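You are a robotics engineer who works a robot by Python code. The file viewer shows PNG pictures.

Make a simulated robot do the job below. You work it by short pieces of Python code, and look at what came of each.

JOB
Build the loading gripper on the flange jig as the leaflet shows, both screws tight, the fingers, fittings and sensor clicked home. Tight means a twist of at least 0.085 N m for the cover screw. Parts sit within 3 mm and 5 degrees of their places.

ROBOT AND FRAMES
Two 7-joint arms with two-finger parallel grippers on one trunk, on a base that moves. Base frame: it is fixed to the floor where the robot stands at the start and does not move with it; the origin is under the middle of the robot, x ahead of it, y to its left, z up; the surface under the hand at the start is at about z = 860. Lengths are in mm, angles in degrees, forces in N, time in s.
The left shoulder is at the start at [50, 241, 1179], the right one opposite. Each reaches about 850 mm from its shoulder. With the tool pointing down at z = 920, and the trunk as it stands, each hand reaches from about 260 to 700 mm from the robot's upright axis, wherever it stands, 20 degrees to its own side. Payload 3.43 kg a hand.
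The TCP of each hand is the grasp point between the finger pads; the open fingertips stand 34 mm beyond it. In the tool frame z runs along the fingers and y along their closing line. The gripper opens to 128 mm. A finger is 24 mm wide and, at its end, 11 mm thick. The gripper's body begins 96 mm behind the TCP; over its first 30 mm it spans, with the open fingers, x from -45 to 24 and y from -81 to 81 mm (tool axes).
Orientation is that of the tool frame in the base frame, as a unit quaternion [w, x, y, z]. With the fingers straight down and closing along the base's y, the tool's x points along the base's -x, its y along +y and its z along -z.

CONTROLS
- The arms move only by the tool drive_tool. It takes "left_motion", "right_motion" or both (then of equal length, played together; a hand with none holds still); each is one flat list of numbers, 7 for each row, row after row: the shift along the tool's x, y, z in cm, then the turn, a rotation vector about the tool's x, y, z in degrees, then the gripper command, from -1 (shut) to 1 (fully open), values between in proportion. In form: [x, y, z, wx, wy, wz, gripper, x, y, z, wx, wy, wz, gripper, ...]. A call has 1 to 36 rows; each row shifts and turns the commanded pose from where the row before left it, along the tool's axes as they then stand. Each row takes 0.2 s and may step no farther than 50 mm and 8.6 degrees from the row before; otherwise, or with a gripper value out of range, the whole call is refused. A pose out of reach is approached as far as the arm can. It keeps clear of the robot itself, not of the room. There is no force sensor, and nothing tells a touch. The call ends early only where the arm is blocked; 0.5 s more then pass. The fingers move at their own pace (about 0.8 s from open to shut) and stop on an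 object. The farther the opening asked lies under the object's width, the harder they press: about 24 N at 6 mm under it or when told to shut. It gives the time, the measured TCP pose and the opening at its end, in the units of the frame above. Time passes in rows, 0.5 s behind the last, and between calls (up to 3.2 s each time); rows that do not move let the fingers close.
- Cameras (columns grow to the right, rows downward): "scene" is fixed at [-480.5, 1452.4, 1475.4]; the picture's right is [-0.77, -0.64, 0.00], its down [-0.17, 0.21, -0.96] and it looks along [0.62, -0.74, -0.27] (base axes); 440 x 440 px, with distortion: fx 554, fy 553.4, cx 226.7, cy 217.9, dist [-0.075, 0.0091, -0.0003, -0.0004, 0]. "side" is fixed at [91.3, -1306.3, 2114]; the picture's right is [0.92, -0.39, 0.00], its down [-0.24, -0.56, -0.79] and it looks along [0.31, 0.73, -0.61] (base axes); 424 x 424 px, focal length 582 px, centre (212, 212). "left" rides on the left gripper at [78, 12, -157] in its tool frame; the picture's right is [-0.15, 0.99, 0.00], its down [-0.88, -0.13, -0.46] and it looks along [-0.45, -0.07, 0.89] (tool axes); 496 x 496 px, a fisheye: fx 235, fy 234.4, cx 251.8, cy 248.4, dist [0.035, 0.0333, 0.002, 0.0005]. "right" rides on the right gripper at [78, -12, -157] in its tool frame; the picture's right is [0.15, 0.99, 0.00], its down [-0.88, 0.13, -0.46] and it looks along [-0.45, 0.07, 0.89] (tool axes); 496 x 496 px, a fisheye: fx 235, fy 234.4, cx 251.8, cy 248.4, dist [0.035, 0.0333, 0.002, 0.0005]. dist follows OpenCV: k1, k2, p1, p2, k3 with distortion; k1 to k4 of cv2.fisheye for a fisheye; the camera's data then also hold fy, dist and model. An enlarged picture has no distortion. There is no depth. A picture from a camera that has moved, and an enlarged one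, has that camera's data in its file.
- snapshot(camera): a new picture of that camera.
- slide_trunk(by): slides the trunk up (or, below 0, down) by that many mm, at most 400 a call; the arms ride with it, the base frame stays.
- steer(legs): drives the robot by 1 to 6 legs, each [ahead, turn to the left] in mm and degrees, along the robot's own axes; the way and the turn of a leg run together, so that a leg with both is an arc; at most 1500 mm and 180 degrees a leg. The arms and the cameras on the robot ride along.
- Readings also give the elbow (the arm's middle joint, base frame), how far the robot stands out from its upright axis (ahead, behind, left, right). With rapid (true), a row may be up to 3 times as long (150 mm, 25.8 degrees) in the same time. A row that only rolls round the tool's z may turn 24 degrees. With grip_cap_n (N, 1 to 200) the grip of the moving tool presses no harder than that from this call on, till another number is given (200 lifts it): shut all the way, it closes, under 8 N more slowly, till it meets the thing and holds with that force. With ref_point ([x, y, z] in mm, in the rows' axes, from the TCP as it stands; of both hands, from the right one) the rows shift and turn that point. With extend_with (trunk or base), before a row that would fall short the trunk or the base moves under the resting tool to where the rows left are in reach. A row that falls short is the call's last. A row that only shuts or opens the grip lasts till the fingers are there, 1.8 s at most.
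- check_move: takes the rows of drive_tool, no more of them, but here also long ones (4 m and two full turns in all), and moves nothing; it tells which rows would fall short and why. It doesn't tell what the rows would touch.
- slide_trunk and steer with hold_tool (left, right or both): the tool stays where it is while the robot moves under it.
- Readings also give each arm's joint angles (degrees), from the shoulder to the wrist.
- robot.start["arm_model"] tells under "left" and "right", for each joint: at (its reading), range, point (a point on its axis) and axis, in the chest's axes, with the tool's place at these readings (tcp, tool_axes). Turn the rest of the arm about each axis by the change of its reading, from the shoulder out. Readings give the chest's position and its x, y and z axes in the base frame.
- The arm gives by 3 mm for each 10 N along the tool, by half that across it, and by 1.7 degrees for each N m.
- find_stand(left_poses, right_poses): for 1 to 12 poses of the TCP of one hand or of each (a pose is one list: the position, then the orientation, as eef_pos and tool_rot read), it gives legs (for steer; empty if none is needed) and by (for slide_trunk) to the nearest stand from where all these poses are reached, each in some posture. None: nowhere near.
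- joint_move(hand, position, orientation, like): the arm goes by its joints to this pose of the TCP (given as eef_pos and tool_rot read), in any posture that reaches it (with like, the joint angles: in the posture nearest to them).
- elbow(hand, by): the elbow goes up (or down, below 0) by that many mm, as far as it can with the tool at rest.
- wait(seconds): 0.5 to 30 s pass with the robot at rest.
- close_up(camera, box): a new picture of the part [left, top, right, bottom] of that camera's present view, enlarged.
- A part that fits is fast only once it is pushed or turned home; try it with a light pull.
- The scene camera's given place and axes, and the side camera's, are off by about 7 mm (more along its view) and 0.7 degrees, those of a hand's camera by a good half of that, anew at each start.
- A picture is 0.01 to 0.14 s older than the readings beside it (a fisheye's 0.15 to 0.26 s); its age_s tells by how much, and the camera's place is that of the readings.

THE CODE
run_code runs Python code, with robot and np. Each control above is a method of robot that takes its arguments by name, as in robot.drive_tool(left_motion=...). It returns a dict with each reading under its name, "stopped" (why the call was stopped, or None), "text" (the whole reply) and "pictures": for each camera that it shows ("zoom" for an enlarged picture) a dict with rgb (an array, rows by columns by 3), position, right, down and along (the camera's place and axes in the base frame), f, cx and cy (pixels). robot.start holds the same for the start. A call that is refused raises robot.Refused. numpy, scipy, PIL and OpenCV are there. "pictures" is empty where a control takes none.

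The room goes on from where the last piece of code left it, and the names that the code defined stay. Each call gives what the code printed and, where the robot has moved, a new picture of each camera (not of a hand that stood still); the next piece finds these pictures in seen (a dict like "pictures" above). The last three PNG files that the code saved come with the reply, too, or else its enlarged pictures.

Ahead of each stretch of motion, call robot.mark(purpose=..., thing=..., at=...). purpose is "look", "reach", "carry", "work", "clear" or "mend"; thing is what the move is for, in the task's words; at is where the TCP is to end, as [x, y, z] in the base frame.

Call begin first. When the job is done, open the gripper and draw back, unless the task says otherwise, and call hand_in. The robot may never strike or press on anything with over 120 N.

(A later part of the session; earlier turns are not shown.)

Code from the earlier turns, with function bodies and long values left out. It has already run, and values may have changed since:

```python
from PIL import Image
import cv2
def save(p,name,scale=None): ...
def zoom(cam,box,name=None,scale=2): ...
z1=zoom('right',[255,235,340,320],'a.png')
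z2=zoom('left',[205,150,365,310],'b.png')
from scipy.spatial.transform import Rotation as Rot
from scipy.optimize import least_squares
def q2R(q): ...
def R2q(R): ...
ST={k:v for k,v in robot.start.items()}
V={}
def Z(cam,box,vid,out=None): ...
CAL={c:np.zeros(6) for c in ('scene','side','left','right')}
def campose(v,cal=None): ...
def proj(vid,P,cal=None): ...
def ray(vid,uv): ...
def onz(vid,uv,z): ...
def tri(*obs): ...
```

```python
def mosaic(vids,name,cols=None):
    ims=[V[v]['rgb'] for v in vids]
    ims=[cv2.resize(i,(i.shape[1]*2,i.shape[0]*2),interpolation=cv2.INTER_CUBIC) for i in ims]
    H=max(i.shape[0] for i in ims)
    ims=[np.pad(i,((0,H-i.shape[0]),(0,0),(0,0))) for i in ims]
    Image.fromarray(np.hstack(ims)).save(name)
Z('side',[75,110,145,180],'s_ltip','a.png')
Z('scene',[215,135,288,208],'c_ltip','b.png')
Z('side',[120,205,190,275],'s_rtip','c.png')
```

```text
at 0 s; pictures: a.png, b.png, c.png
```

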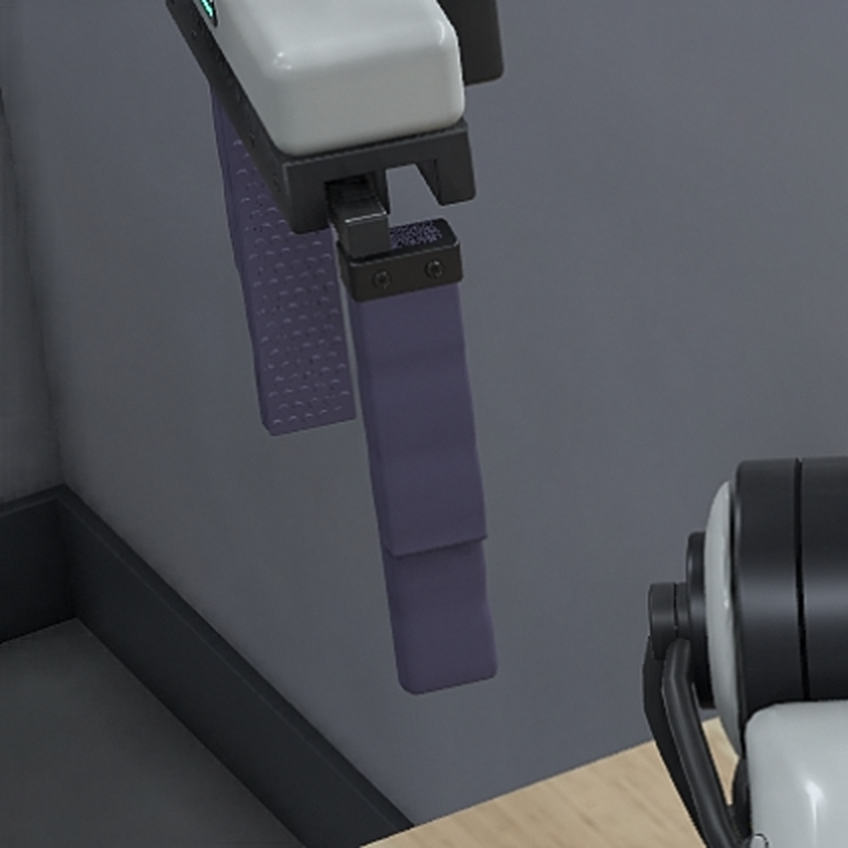

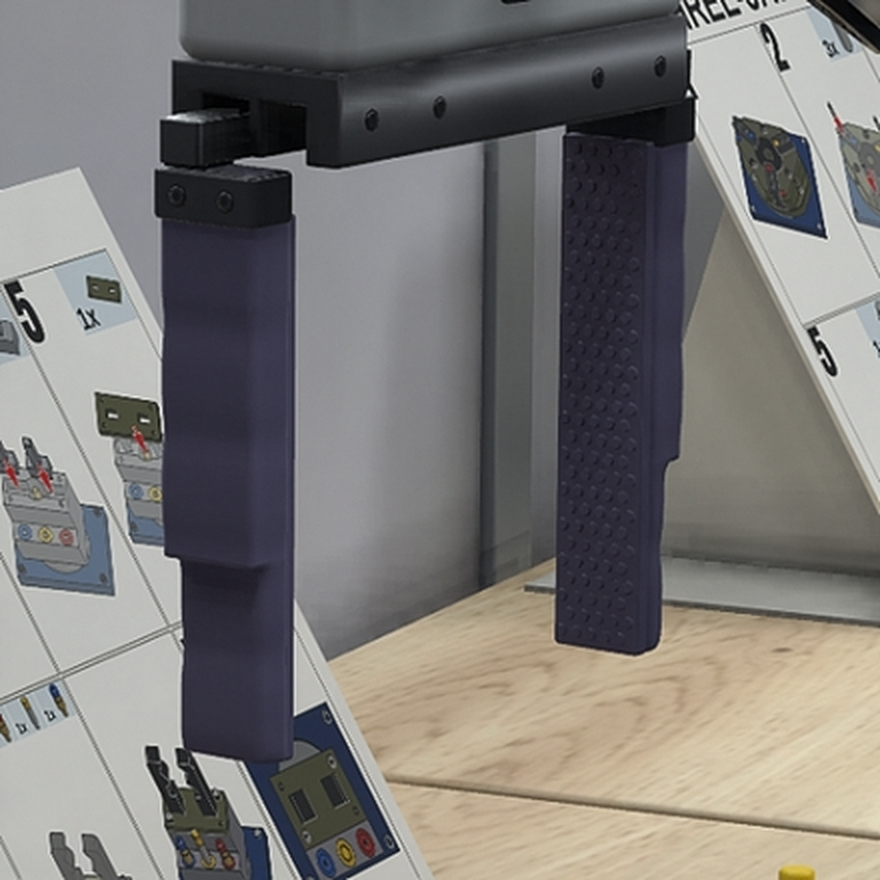

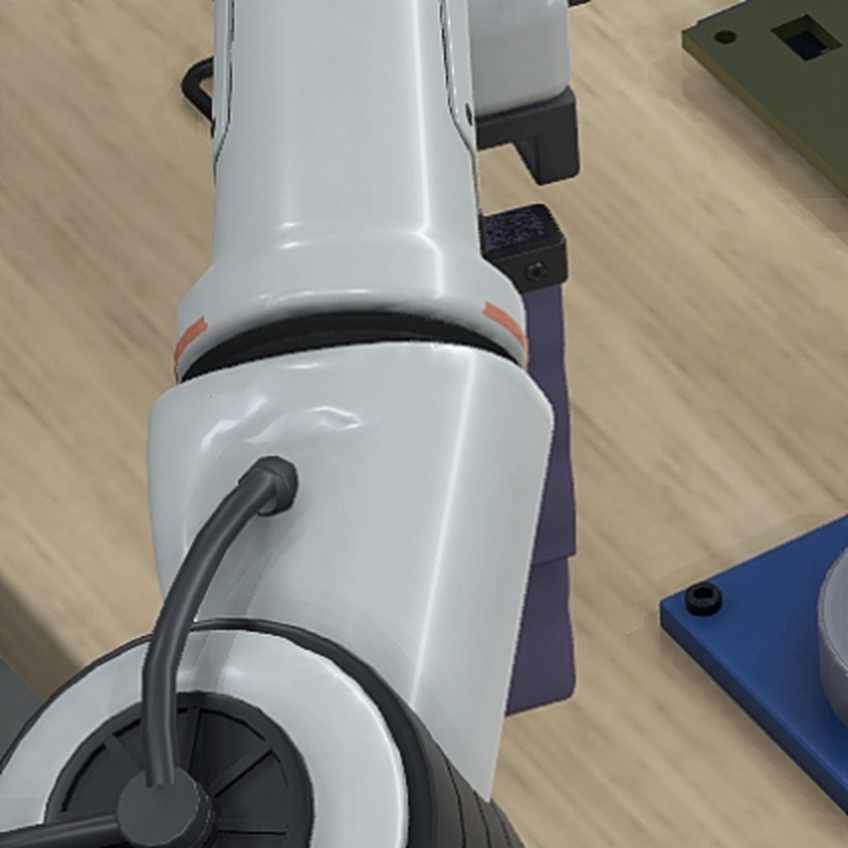

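```python
Z('left',[150,130,360,340],'l_tips','a.png')
Z('right',[150,130,360,340],'r_tips','b.png')
Z('scene',[290,125,363,198],'c_rtip','c.png')
```

```text
at 0 s; pictures: a.png, b.png, c.png
```

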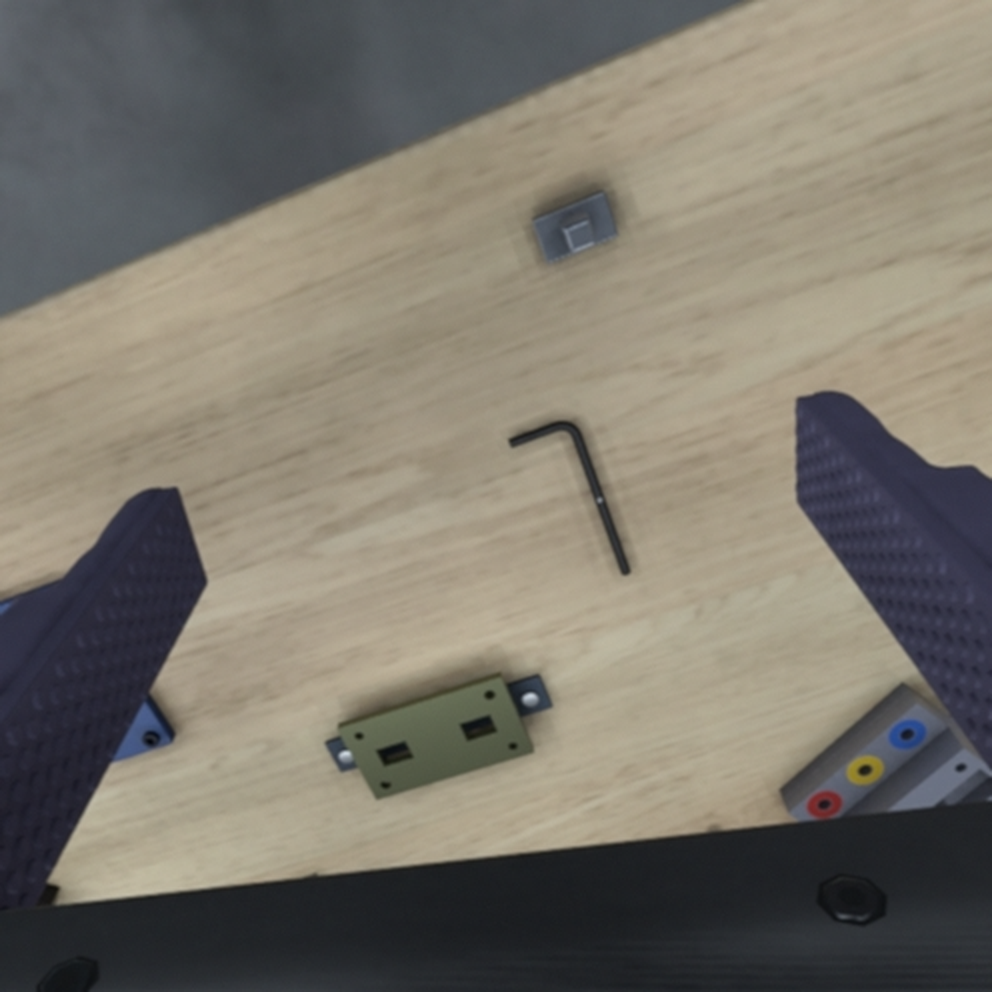

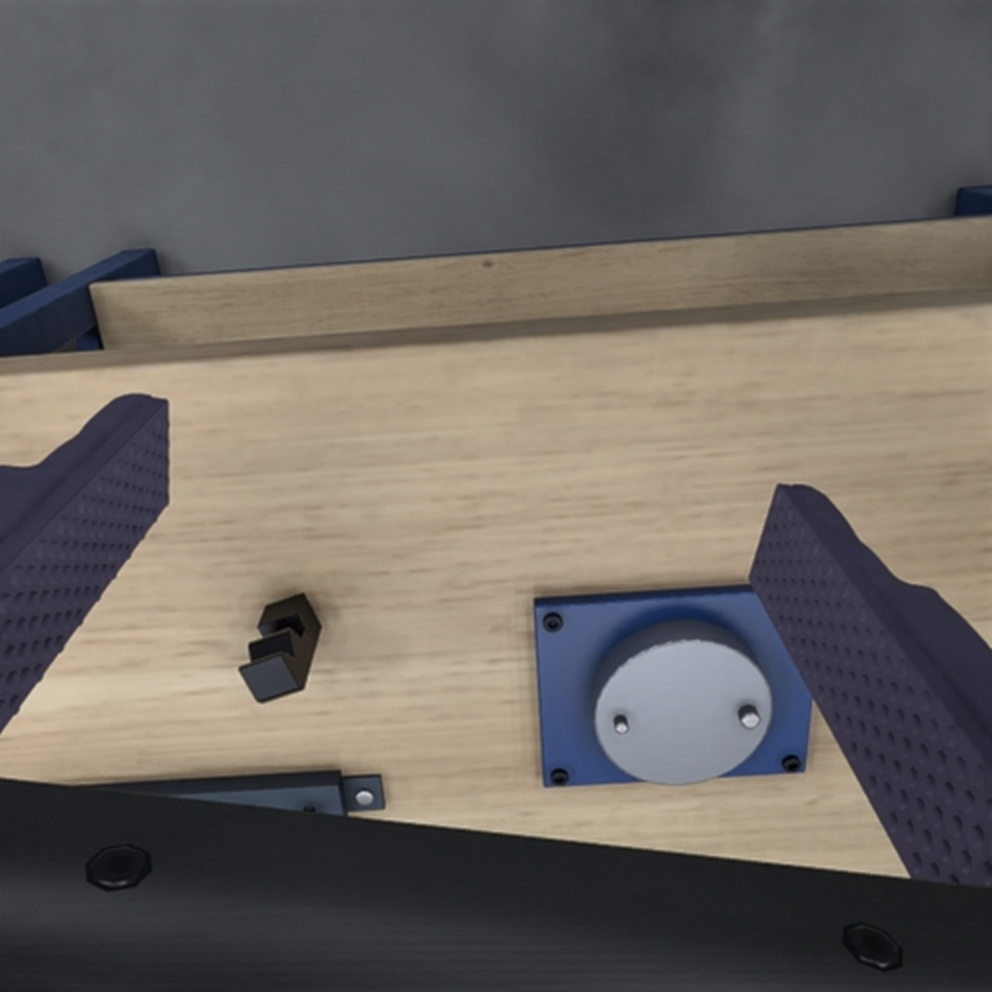

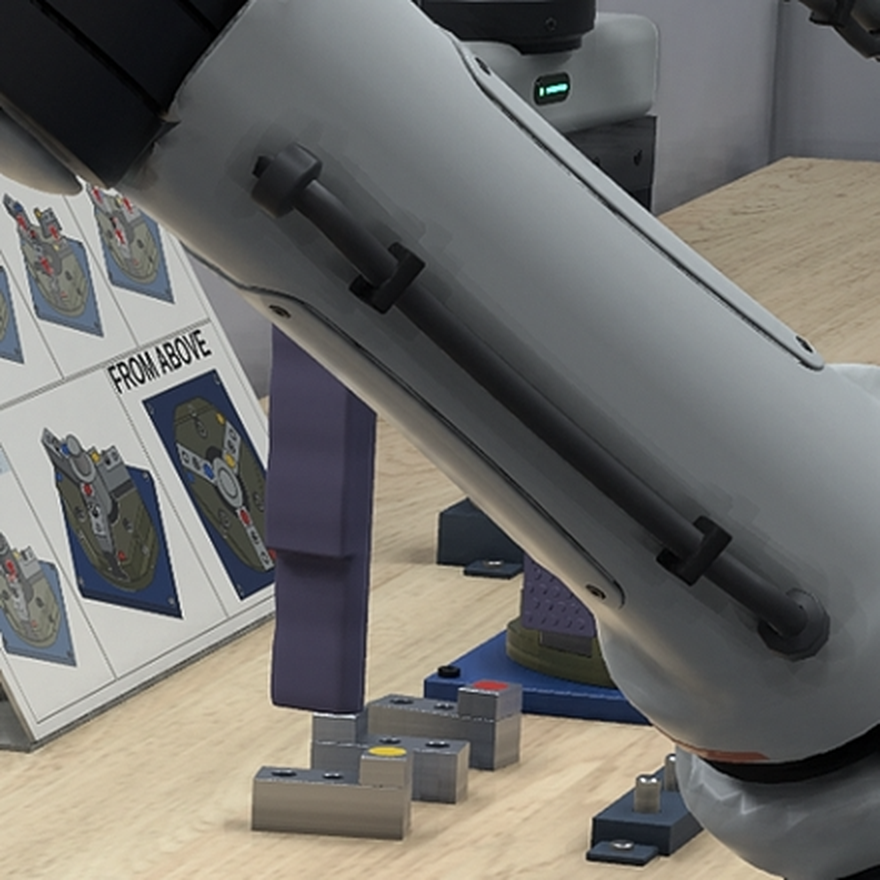

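```python
OBS=[]  # (point name, vid, uv, sigma)
def add(name,sig=1.5,**kw):
    for vid,uv in kw.items(): OBS.append((name,vid,np.array(uv,float),sig))
add('jA',s_jig=(97,352),c_jig=(459,459))
add('jB',s_jig=(401,211),c_jig=(240,424),r_jig=(791,677),l_jig=(918,432))
add('jC',s_jig=(678,468),r_jig=(178,713))
add('jD',s_jig=(367,621),c_jig=(579,372),r_jig=(160,303),l_jig=(610,359))
add('pinK',2.5,s_jig=(314,273),c_jig=(380,363),r_jig=(683,563))
add('pinN',2.5,s_jig=(455,408),c_jig=(444,321),r_jig=(342,582))
add('cv_mp',s_cov=(92,170),c_cov=(528,498),l_cov=(611,348))
add('cv_pp',s_cov=(177,134),c_cov=(414,478),l_cov=(678,496))
add('cv_pm',s_cov=(298,240),c_cov=(551,397),l_cov=(313,606))
add('cv_mm',s_cov=(212,277),c_cov=(663,416),l_cov=(237,466))
add('h0_b',s_hous=(278,429),c_hous=(538,489),l_all=(856,843))
add('h0_y',s_hous=(379,452),c_hous=(548,441),l_all=(799,891))
add('h0_r',s_hous=(479,476),c_hous=(559,395),l_all=(744,938))
add('h0_s1',s_hous=(284,325),c_hous=(434,427),l_all=(928,888))
add('h0_s2',s_hous=(589,316),c_hous=(313,317))
add('red',s_rack=(416,322),c_jig=(543,167),l_jig=(389,640))
add('blue',s_rack=(541,435),c_jig=(580,145),l_jig=(326,660))
add('yel',2.5,s_rack=(673,522),c_jig=(617,102),l_jig=(251,694))
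add('riv1',2.5,s_rack=(121,136),r_f1=(831,710),c_jig=(448,286))
add('j1top',2,s_j1=(333,283),c_jig=(304,711),l_all=(416,176))
add('j2top',2,s_cov=(615,240),c_cov=(467,226))
add('sc1',2,s_rack=(197,153),c_jig=(472,233))
add('sc2',2,s_rack=(298,246),c_jig=(507,211),l_jig=(464,606))
TOBS=[] # (hand, sx, sy, vid, uv, sigma)
for h,vid,sx,sy,uv in [('left','l_tips',1,-1,(177,488)),('left','l_tips',-1,-1,(207,580)),('left','l_tips',1,1,(797,398)),('left','l_tips',-1,1,(797,497)),
  ('right','r_tips',1,-1,(168,400)),('right','r_tips',-1,-1,(169,503)),('right','r_tips',1,1,(779,485)),('right','r_tips',-1,1,(750,579)),
  ('left','c_ltip',-1,-1,(555,642)),('left','c_ltip',1,-1,(642,655)),('left','s_ltip',1,1,(272,435)),('left','s_ltip',-1,1,(356,417))]:
    TOBS.append((h,sx,sy,vid,np.array(uv,float),2.0))
P={}; TIP=np.array([12.,0,34.]); CONS=[]
CAMS=['scene','side','left','right']
def BA(verbose=True):
    global TIP
    names=sorted({o[0] for o in OBS})
    for n in names:
        if n not in P: P[n]=tri(*[(o[1],o[2]) for o in OBS if o[0]==n])[0]
    x0=np.concatenate([CAL[c] for c in CAMS]+[TIP]+[P[n] for n in names]); idx={n:27+3*i for i,n in enumerate(names)}
    def res(x,det=False):
        cal={c:x[6*i:6*i+6] for i,c in enumerate(CAMS)}; tip=x[24:27]; r=[];d=[]
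        pts={n:x[idx[n]:idx[n]+3] for n in names}
        for n,vid,uv,s in OBS:
            e=proj(vid,pts[n],cal)-uv; r+=list(e/s); d.append((n,vid,e))
        for h,sx,sy,vid,uv,s in TOBS:
            v=V[vid]; X=v[h+'_p']+v[h+'_R']@np.array([sx*tip[0],sy*(v[h+'_w']/2+tip[1]),tip[2]])
            e=proj(vid,X,cal)-uv; r+=list(e/s); d.append(('tip',vid,e))
        for c in CAMS:
            s=(5,0.5) if c in('scene','side') else (2.5,0.3)
            r+=list(cal[c][:3]/s[0])+list(cal[c][3:]/s[1])
        r+=list((tip-[12,0,34])/[1,0.5,0.7])
        for f in CONS: r+=list(np.atleast_1d(f(pts)))
        return d if det else np.array(r)
    s=least_squares(res,x0,loss='soft_l1',f_scale=2)
    x=s.x
    for i,c in enumerate(CAMS): CAL[c]=x[6*i:6*i+6]
    TIP=x[24:27]
    for n in names: P[n]=x[idx[n]:idx[n]+3]
    cov=np.linalg.inv(s.jac.T@s.jac); sd=np.sqrt(np.diag(cov))
    if verbose:
        print('cost',s.cost,'TIP',TIP)
        for i,c in enumerate(CAMS): print(c,CAL[c],sd[6*i:6*i+6])
        for n in names: print(n,P[n],sd[idx[n]:idx[n]+3])
        for n,vid,e in res(x,True):
            if np.abs(e).max()>2.5: print('  res',n,vid,e)
def samez(*ns): CONS.append(lambda p:[(p[n][2]-p[ns[0]][2])/0.1 for n in ns[1:]])
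samez('jA','jB','jC','jD');samez('cv_mp','cv_pp','cv_pm','cv_mm');samez('h0_b','h0_y','h0_r');samez('h0_s1','h0_s2');samez('j1top','j2top');samez('red','blue');samez('sc1','sc2')
BA()
```

```text
cost 13.793916514737287 TIP [11.51  0.78 33.93]
scene [-2.9  -0.01 -3.9  -0.05  0.23  0.24] [2.81 2.3  3.77 0.08 0.11 0.1 ]
side [-0.11 -1.64  5.83  0.04  0.09  0.08] [3.66 3.6  3.86 0.11 0.11 0.09]
left [-1.1  -2.64  1.27 -0.15 -0.27  0.06] [0.49 0.61 1.09 0.11 0.11 0.09]
right [ 1.21 -1.49 -2.64  0.07  0.13  0.14] [0.72 0.7  1.24 0.15 0.17 0.12]
blue [ 733.79 -330.87  894.02] [1.47 1.31 1.37]
cv_mm [648.98 174.68 877.47] [0.92 0.65 1.11]
cv_mp [631.73 252.79 877.48] [0.88 0.63 1.11]
cv_pm [686.26 182.89 877.47] [1.   0.69 1.11]
cv_pp [669.11 260.95 877.48] [0.96 0.67 1.11]
h0_b [690.26 483.17 881.74] [1.06 0.96 1.25]
h0_r [735.12 437.43 881.74] [1.13 0.95 1.25]
h0_s1 [701.01 505.07 901.84] [1.07 0.99 1.27]
h0_s2 [784.24 474.38 901.84] [1.24 1.07 1.27]
h0_y [712.88 460.36 881.74] [1.09 0.95 1.25]
j1top [392.63 326.4  895.72] [0.66 0.66 1.08]
j2top [782.89 115.75 895.71] [1.3  1.07 1.09]
jA [542.5   31.56 872.5 ] [0.86 0.83 1.13]
jB [638.18  52.87 872.51] [1.   0.85 1.13]
jC [665.28 -70.13 872.5 ] [1.13 0.86 1.13]
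jD [569.35 -91.41 872.5 ] [0.92 0.75 1.13]
pinK [597.    12.04 896.97] [1.   0.89 1.28]
pinN [610.7  -50.72 896.73] [1.06 0.85 1.31]
red [ 723.91 -285.8   894.02] [1.41 1.24 1.37]
riv1 [ 699.22 -174.63  866.61] [1.36 1.07 1.41]
sc1 [ 705.99 -203.14  883.54] [1.36 1.23 1.35]
sc2 [ 714.42 -242.39  883.53] [1.39 1.23 1.35]
yel [ 743.39 -375.74  904.58] [1.61 1.47 1.55]
  res tip l_tips [-0.54  3.44]
  res tip c_ltip [ 2.86 -0.6 ]
  res tip c_ltip [-3.81 -0.04]
at 0 s; pictures: none, as the robot has not moved
```

```python
def Rz(a): return Rot.from_euler('z',a,degrees=True).as_matrix()
d=P['h0_b']-P['h0_r']; yawH=np.degrees(np.arctan2(d[1],d[0]))-90
d=P['h0_s1']-P['h0_s2']; yawH2=np.degrees(np.arctan2(d[1],d[0])-np.arctan2(80,-38))
H0=(P['h0_s1']+P['h0_s2'])/2; print(yawH,yawH2,H0)
def loc(X,O,yaw): return (np.asarray(X)-O)@Rz(yaw)
for n,a,b in [('tBL',(323,240),(233,449)),('tBR',(633,307),(281,306)),('tFR',(557,406),(504,299)),('tFL',(243,335),(470,442)),('sFL',(206,437),(582,515)),('sFR',(520,510),(611,370)),('bFL',(209,499),(586,599)),
  ('slBL',(308,273),(309,440)),('slBR',(595,337),(351,309)),('slFR',(576,370),(433,307)),('slFL',(281,307),(395,437)),('pinL',(340,252),(274,419)),('pinR',(536,374),(465,299))]:
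    X,e=tri(('s_hous',a),('c_hous',b)); print(n,loc(X,H0,yawH),e)
for n in('h0_b','h0_y','h0_r'): print(n,loc(P[n],H0,yawH))
print('bore',[loc(onz('c_hous',uv,H0[2]),H0,yawH) for uv in [(307,376),(438,371)]])
print('port hole',[loc(onz('c_hous',uv,881.7),H0,yawH) for uv in [(521,490),(555,488)]])
print('slot floor', [loc(onz('c_hous',(351,352),z),H0,yawH) for z in (893,891,890,889)])
d=P['cv_pp']-P['cv_pm']+P['cv_mp']-P['cv_mm']; yawC=np.degrees(np.arctan2(d[1],d[0]))-90
C0=(P['cv_pp']+P['cv_pm']+P['cv_mp']+P['cv_mm'])/4; print('cover',C0,yawC)
for uv in [(175,445),(644,298),(738,513),(287,650),(286,508),(371,481),(394,527),(309,554),(525,434),(612,406),(635,454),(547,481),(595,350),(628,346),(224,468),(251,465)]: print(uv,loc(onz('l_cov',uv,C0[2]),C0,yawC))
print('cov bottom',loc(tri(('l_cov',(642,283)),('c_cov',(539,533)))[0],C0,yawC))
# jaws
for uv in [(352,152),(447,112),(466,172),(372,209)]: print('jaw1 base',onz('l_all',uv,872))
print(tri(('s_j1',(343,391)),('l_all',(352,152))),tri(('s_j1',(402,370)),('l_all',(372,209))),tri(('s_j1',(287,336)),('l_all',(447,112)),('c_jig',(293,808))))
print('jaw2',tri(('s_cov',(562,299)),('c_cov',(504,313))),tri(('s_cov',(596,323)),('c_cov',(529,296))),tri(('s_cov',(597,347)),('c_cov',(529,328))))
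print('piston',[onz('c_cov',uv,860) for uv in [(124,282)]])
# rectify FROM ABOVE
v=Z('side',[312,262,358,308],'leaf_top','a.png')
v=Z('side',[262,172,296,206],'leaf_1','b.png')
v=Z('side',[295,245,330,280],'leaf_9','c.png')
```

```text
44.44541883520773 44.354390985559746 [742.63 489.73 901.84]
tBL [27.57 49.54 -0.19] [0.12, 0.12]
tBR [ 28.21 -49.94  -0.09] [0.35, 0.35]
tFR [-27.59 -50.49  -0.5 ] [0.14, 0.14]
tFL [-28.11  49.    -0.54] [0.25, 0.25]
sFL [-53.8   49.36 -20.19] [0.09, 0.09]
sFR [-53.53 -50.   -20.38] [0.17, 0.17]
bFL [-53.73  49.54 -41.82] [0.08, 0.08]
slBL [ 9.91 45.93 -0.2 ] [0.2, 0.2]
slBR [ 10.1  -45.93  -0.34] [0.0, 0.0]
slFR [ -9.51 -48.1   -0.5 ] [0.95, 0.95]
slFL [-10.18  45.22  -0.27] [0.01, 0.01]
pinL [18.81 39.68  3.21] [0.03, 0.03]
pinR [-19.15 -40.39   3.21] [0.18, 0.18]
h0_b [-41.98  31.99 -20.1 ]
h0_y [-41.8   -0.13 -20.1 ]
h0_r [-41.98 -32.08 -20.1 ]
bore [array([15.51,  2.26,  0.  ]), array([-16.2 ,   1.77,   0.  ])]
port hole [array([-37.9 ,  31.97, -20.14]), array([-46.02,  31.42, -20.14])]
slot floor [array([  9.7 , -37.73,  -8.84]), array([ 10.41, -43.16, -10.84]), array([ 10.76, -45.88, -11.84]), array([ 11.11, -48.59, -12.84])]
cover [659.02 217.83 877.48] 12.420493698775672
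(175, 445) [-28.18 -49.42   0.  ]
(644, 298) [-27.82  50.05   0.  ]
(738, 513) [27.54 49.72  0.  ]
(287, 650) [ 27.84 -49.73   0.  ]
(286, 508) [ -5.98 -35.07   0.  ]
(371, 481) [ -6.12 -16.39   0.  ]
(394, 527) [  6.18 -16.55   0.  ]
(309, 554) [  6.39 -35.4    0.  ]
(525, 434) [-5.94 16.73  0.  ]
(612, 406) [-6.16 35.28  0.  ]
(635, 454) [ 6.41 35.43  0.  ]
(547, 481) [ 6.4  16.61  0.  ]
(595, 350) [-19.84  36.89   0.  ]
(628, 346) [-18.44  43.24   0.  ]
(224, 468) [-19.54 -42.64   0.  ]
(251, 465) [-18.3  -37.28   0.  ]
cov bottom [-27.77  49.61  -5.8 ]
jaw1 base [386.17 308.04 872.  ]
jaw1 base [378.46 340.21 872.  ]
jaw1 base [398.06 344.78 872.  ]
jaw1 base [405.28 312.46 872.  ]
(array([386.94, 308.02, 871.07]), [0.63, 0.63]) (array([405.86, 312.54, 869.88]), [0.19, 0.19]) (array([380.68, 342.32, 869.18]), [0.77, 2.58, 3.15])
jaw2 (array([764.09, 119.59, 871.44]), [0.2, 0.2]) (array([769.56, 101.92, 871.46]), [0.24, 0.24]) (array([770.09, 101.55, 860.47]), [0.18, 0.18])
piston [array([905.66, 149.15, 860.  ])]
at 0 s; pictures: a.png, b.png, c.png
```

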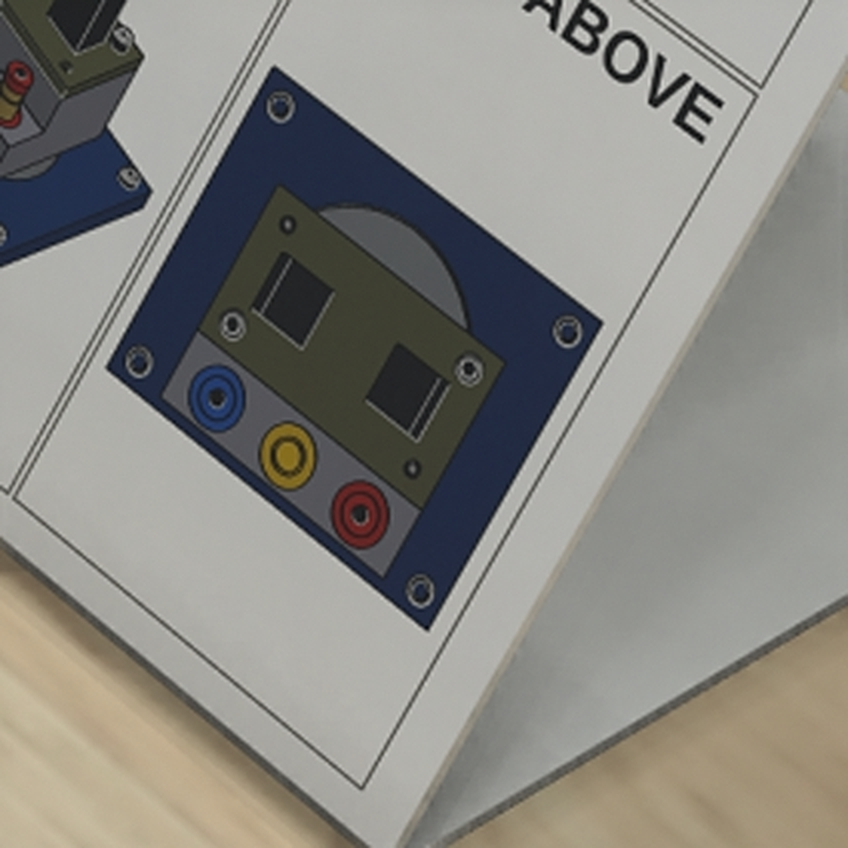

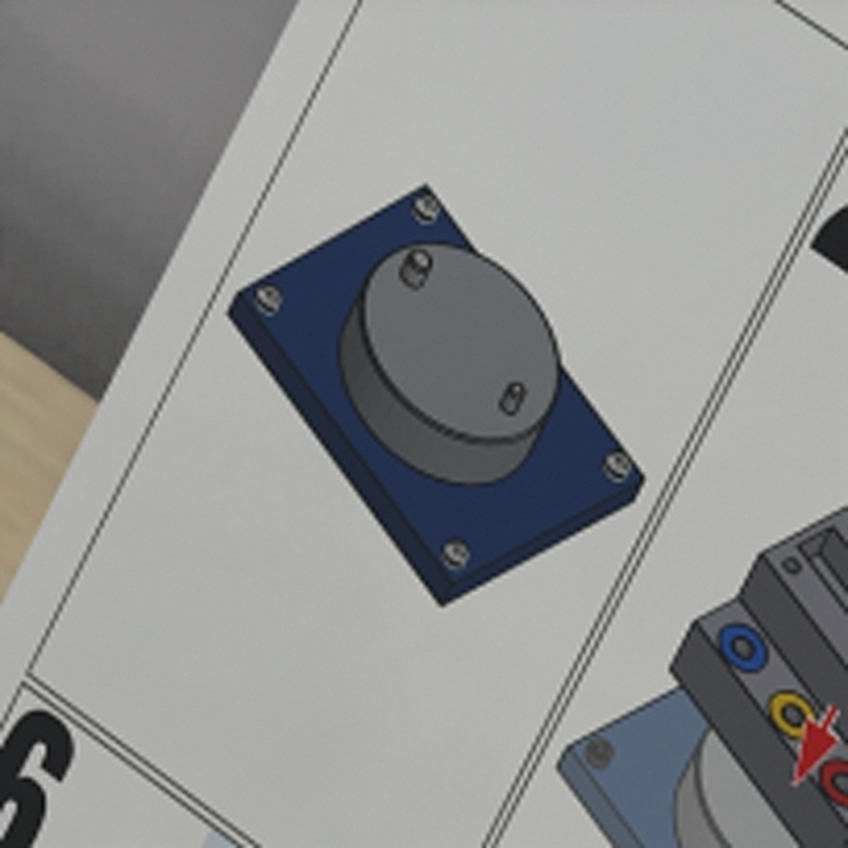

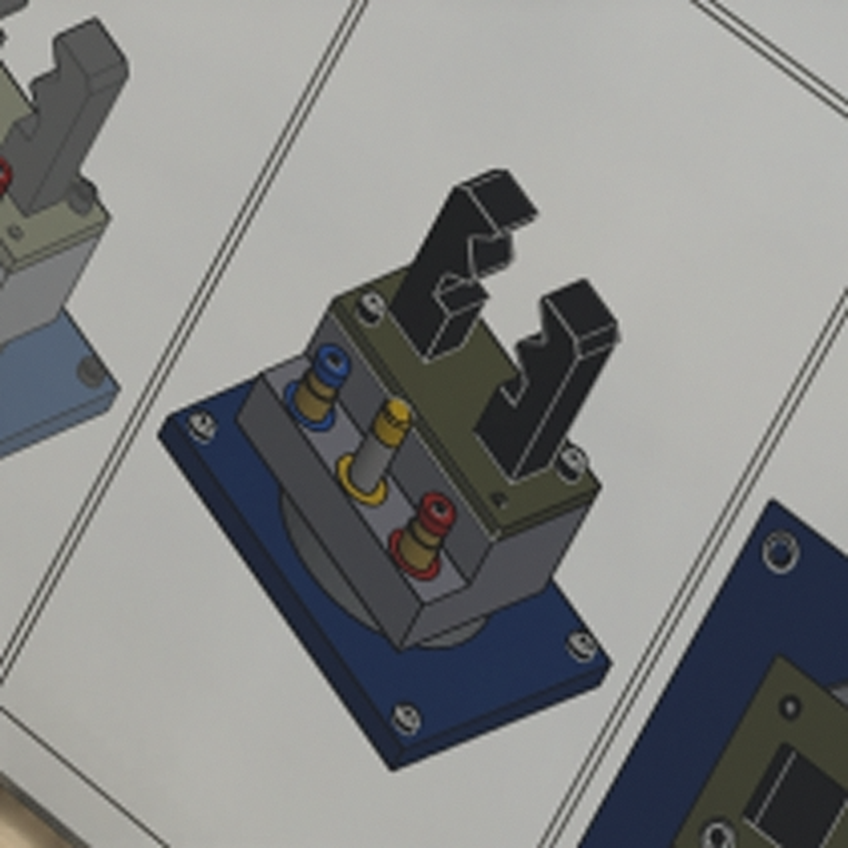

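```python
src=np.float32([(138,362),(280,106),(567,331),(420,592)]); dst=np.float32([(-49,63),(49,63),(49,-63),(-49,-63)])
Hm=cv2.getPerspectiveTransform(src,dst)
for n,uv in dict(blue=(216,398),yel=(287,456),red=(360,515),s1=(232,325),s2=(468,370),p1=(288,224),p2=(412,468),cBL=(278,185),cBR=(504,362),f1a=(287,254),f1b=(334,292),f1c=(301,349),f1d=(253,308),f2a=(400,343),f2b=(448,381),f2c=(417,439),f2d=(367,400)).items():
    print(n,cv2.perspectiveTransform(np.float32([[uv]]),Hm).ravel())
Z('scene',[150,226,172,248],'c_pis','a.png')
Z('scene',[220,212,242,240],'c_f2','b.png')
Z('scene',[280,210,304,238],'c_f1','c.png')
print(proj('s_cov',[905,149,870]),proj('s_hous',[905,149,870]))
```

```text
blue [-41.73  32.32]
yel [-41.8    0.39]
red [-41.7  -31.93]
s1 [-19.06  39.98]
s2 [ 18.6  -39.96]
p1 [19.43 40.04]
p2 [-18.52 -39.67]
cBL [27.65 49.91]
cBR [ 28.1  -49.41]
f1a [11.3  35.16]
f1b [11.15 14.09]
f1c [-10.76  14.46]
f1d [-10.12  36.39]
f2a [ 11.55 -14.82]
f2b [ 11.61 -35.8 ]
f2c [ -9.94 -36.27]
f2d [-10.24 -14.49]
[870.06 166.95] [1461.91  923.8 ]
at 0 s; pictures: a.png, b.png, c.png
```

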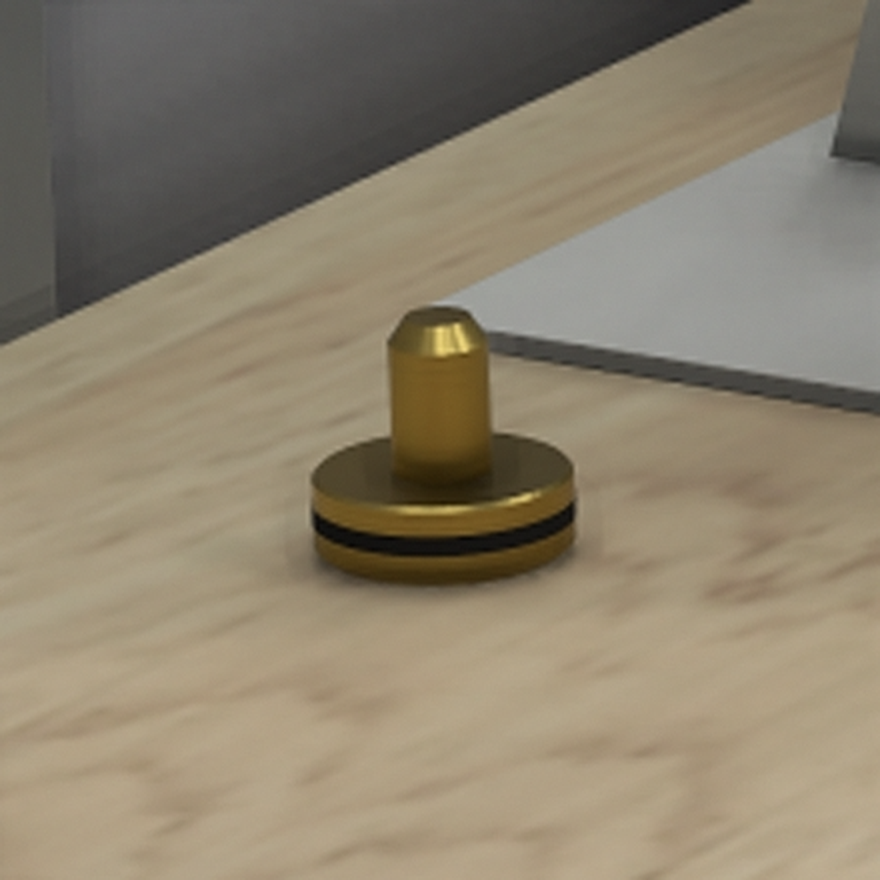

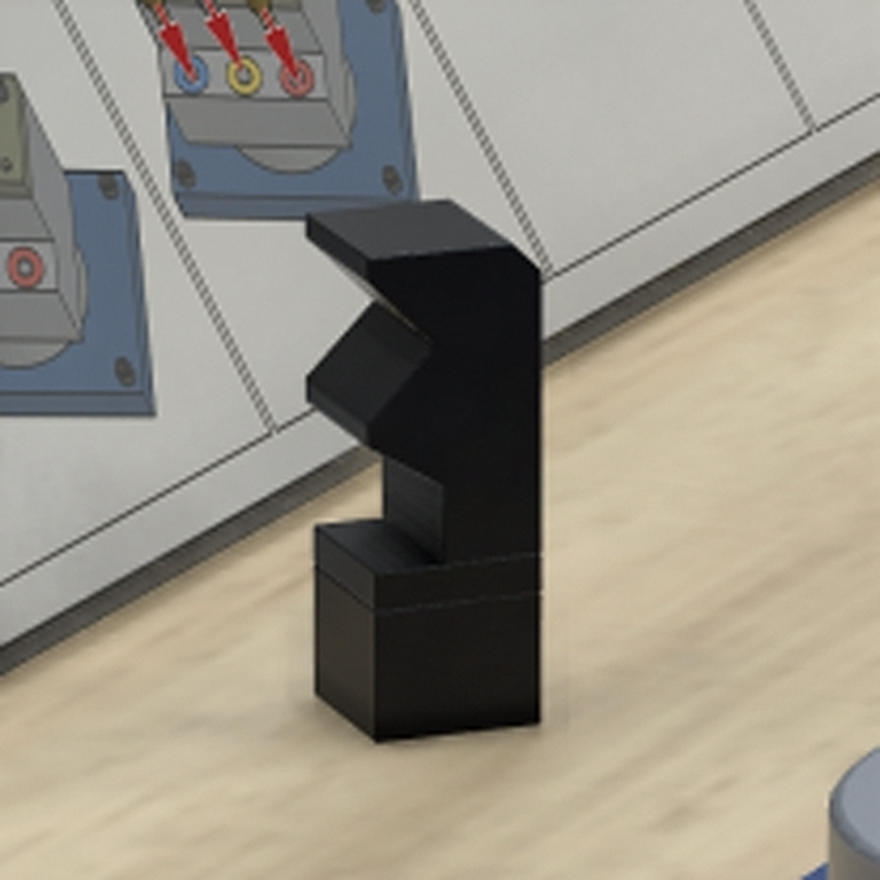

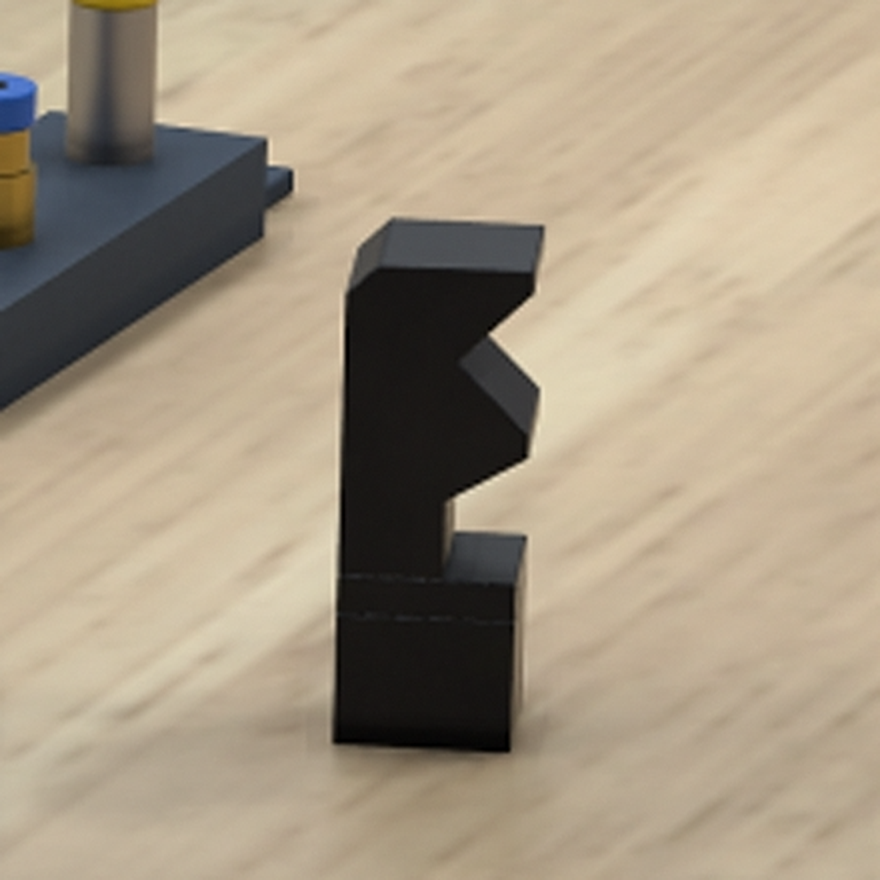

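```python
def hgt(vid,uv,xy):
    p,d=ray(vid,uv); t=((np.array(xy[:2])-p[:2])@d[:2])/(d[:2]@d[:2]); return p+t*d
pb=onz('c_pis',(446,545),860); print('piston base',pb)
print('top',hgt('c_pis',(437,314),pb),'disc top',hgt('c_pis',(443,470),pb))
print('disc dia',np.linalg.norm(hgt('c_pis',(311,480),pb)-hgt('c_pis',(575,468),pb)),'rod',np.linalg.norm(hgt('c_pis',(389,400),pb)-hgt('c_pis',(490,398),pb)))
print('f2 base',[onz('c_f2',uv,860) for uv in [(315,693),(377,742),(540,722)]])
print('f2 side',[onz('s_cov',uv,860) for uv in [(731,657),(795,661)]])
print('f2 top',hgt('c_f2',(369,262),onz('c_f2',(377,742),860)), 'socket',hgt('c_f2',(375,610),onz('c_f2',(377,742),860)),hgt('c_f2',(375,573),onz('c_f2',(377,742),860)))
print('f1 base',[onz('s_f1',uv,860) for uv in [(340,545),(421,589),(484,531)]],[onz('r_f1',uv,860) for uv in [(590,242),(684,211),(728,293)]],[onz('c_f1',uv,860) for uv in [(333,743),(510,752)]])
print('f1 top',tri(('s_f1',(337,335)),('r_f1',(629,362)),('c_f1',(536,271))),tri(('s_f1',(423,380)),('r_f1',(525,398)),('c_f1',(545,226))))
print('key',[tri(('l_all',a),('c_cov',b)) for a,b in [((478,629),(476,681)),((321,452),(841,695)),((441,528),(630,700))]])
print('key bend',onz('l_all',(406,424),862),onz('l_all',(478,629),862),onz('l_all',(321,452),862))
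print('key thick',np.linalg.norm(onz('l_all',(449,570),862)-onz('l_all',(461,566),862)))
print('leaflet corners',onz('c_cov',(597,278),860),onz('c_cov',(110,205),860),onz('s_cov',(695,412),860))
Z('side',[248,276,274,302],'s_scr','a.png')
Z('side',[264,292,310,338],'s_fit','b.png')
Z('scene',[256,202,284,230],'c_rack','c.png')
```

```text
piston base [907.22 147.3  860.  ]
top [907.26 147.35 888.86] disc top [907.24 147.33 869.4 ]
disc dia 31.273901611273608 rod 11.941220801779412
f2 base [array([770.51, -58.05, 860.  ]), array([751.89, -47.37, 860.  ]), array([741.48, -66.25, 860.  ])]
f2 side [array([742.08, -68.1 , 860.  ]), array([761.17, -78.43, 860.  ])]
f2 top [752.55 -46.83 921.05] socket [752.05 -47.24 876.89] [752.05 -47.24 881.61]
f1 base [array([ 576.58, -218.84,  860.  ]), array([ 586.96, -236.63,  860.  ]), array([ 605.59, -226.92,  860.  ])] [array([ 587.18, -236.09,  860.  ]), array([ 576.95, -217.08,  860.  ]), array([ 595.44, -206.6 ,  860.  ])] [array([ 594.56, -204.98,  860.  ]), array([ 575.56, -215.58,  860.  ])]
f1 top (array([ 575.64, -217.99,  920.85]), [0.27, 0.32, 0.25]) (array([ 586.35, -236.59,  920.82]), [0.18, 0.19, 0.17])
key [(array([575.87, 335.91, 861.58]), [0.27, 0.27]), (array([491.39, 283.34, 862.59]), [0.57, 0.57]), (array([528.86, 325.34, 864.47]), [0.27, 0.27])]
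key bend [485.88 316.36 862.  ] [575.91 336.01 862.  ] [492.12 283.62 862.  ]
key thick 4.920892009639956
leaflet corners [788.15  48.56 860.  ] [970.61  93.06 860.  ] [787.28  54.73 860.  ]
at 0 s; pictures: a.png, b.png, c.png
```

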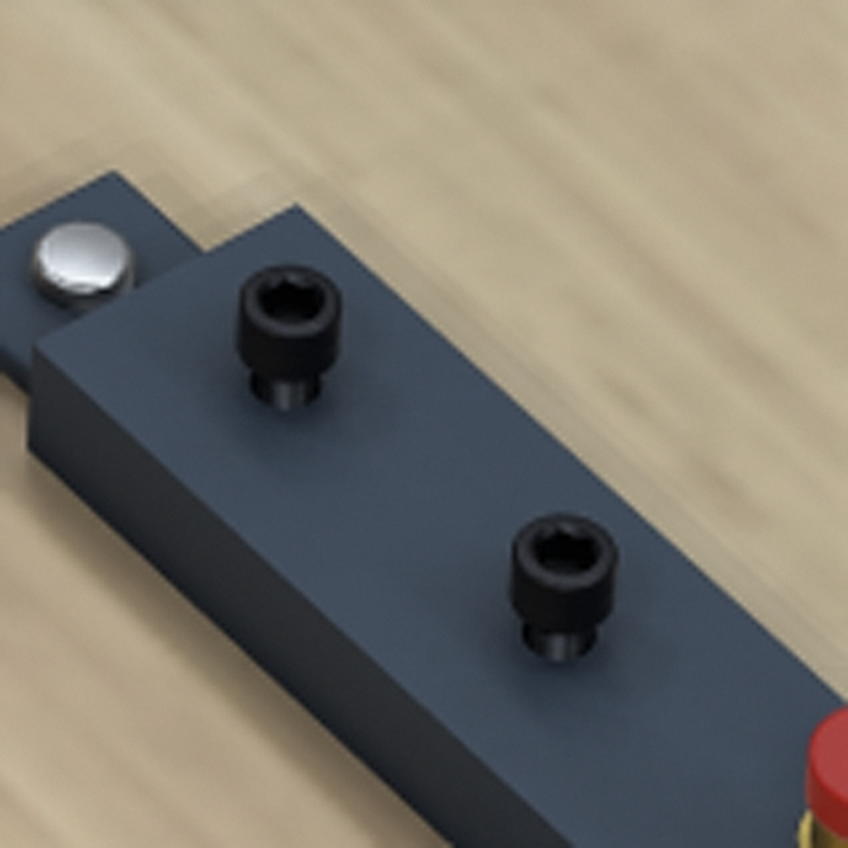

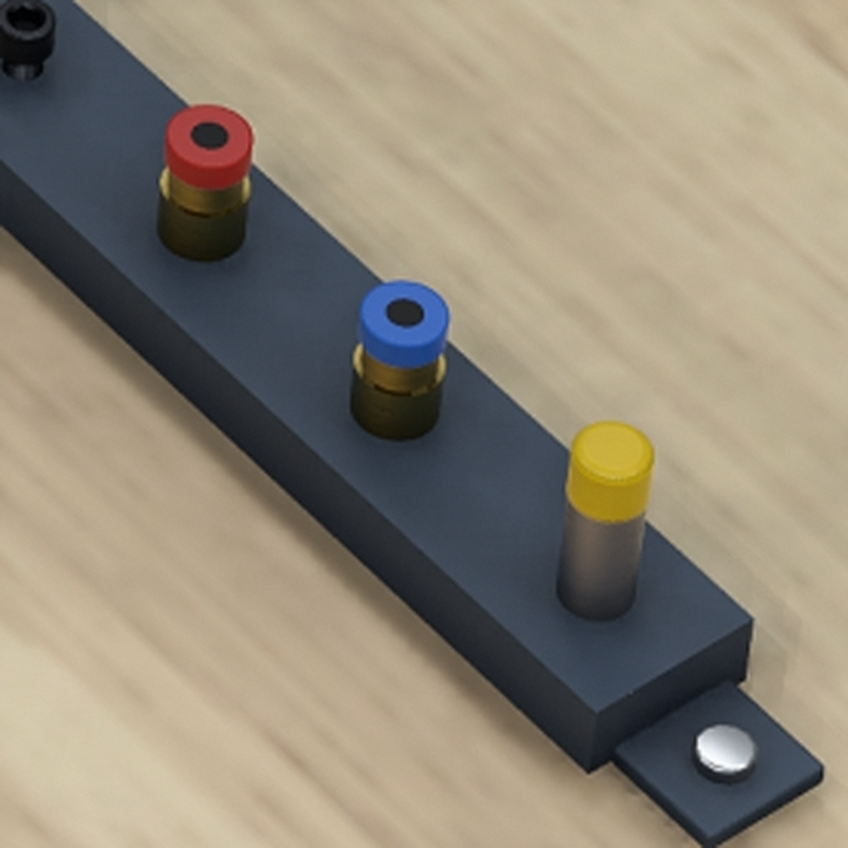

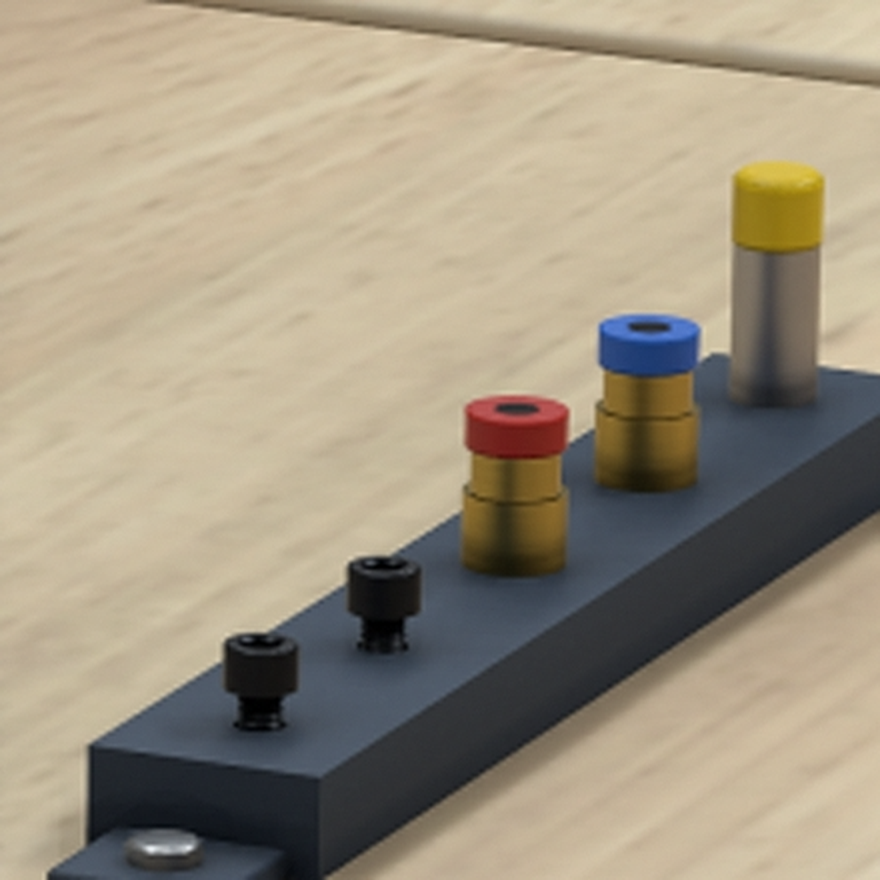

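```python
YJ=12.45
J0=(P['jA']+P['jB']+P['jC']+P['jD'])/4; J0[2]=0
def JL(X): return loc(X,J0,YJ)
print('edge',[JL(onz('l_tips',uv,860)) for uv in [(0,322),(760,0)]],[JL(onz('r_tips',uv,860)) for uv in [(0,372),(990,306)]])
print('robot in jig frame',JL([0,0,0]))
for n in ['j1top','j2top','sc1','sc2','red','blue','yel']: print(n,JL(P[n]))
print('piston',JL(pb),'housing',JL(H0),'cover',JL(C0))
Z('scene',[200,200,440,440],'c_low','a.png')
Z('right',[200,0,460,260],'r_base','b.png')
Z('side',[0,180,244,424],'s_low','c.png')
```

```text
edge [array([-188.01,  112.32,  860.  ]), array([-188.37,  483.67,  860.  ])] [array([-191.31, -306.48,  860.  ]), array([-188.8 ,  135.38,  860.  ])]
robot in jig frame [-585.47  149.      0.  ]
j1top [-131.71  383.08  895.72]
j2top [203.96  93.25 895.71]
sc1 [  60.12 -201.56  883.54]
sc2 [  59.89 -241.71  883.53]
red [  59.8  -286.15  894.02]
blue [  59.73 -332.28  894.02]
yel [  59.43 -378.16  904.58]
piston [332.17  97.26 860.  ] housing [245.27 467.11 901.84] cover [105.01 219.63 877.48]
at 0 s; pictures: a.png, b.png, c.png
```

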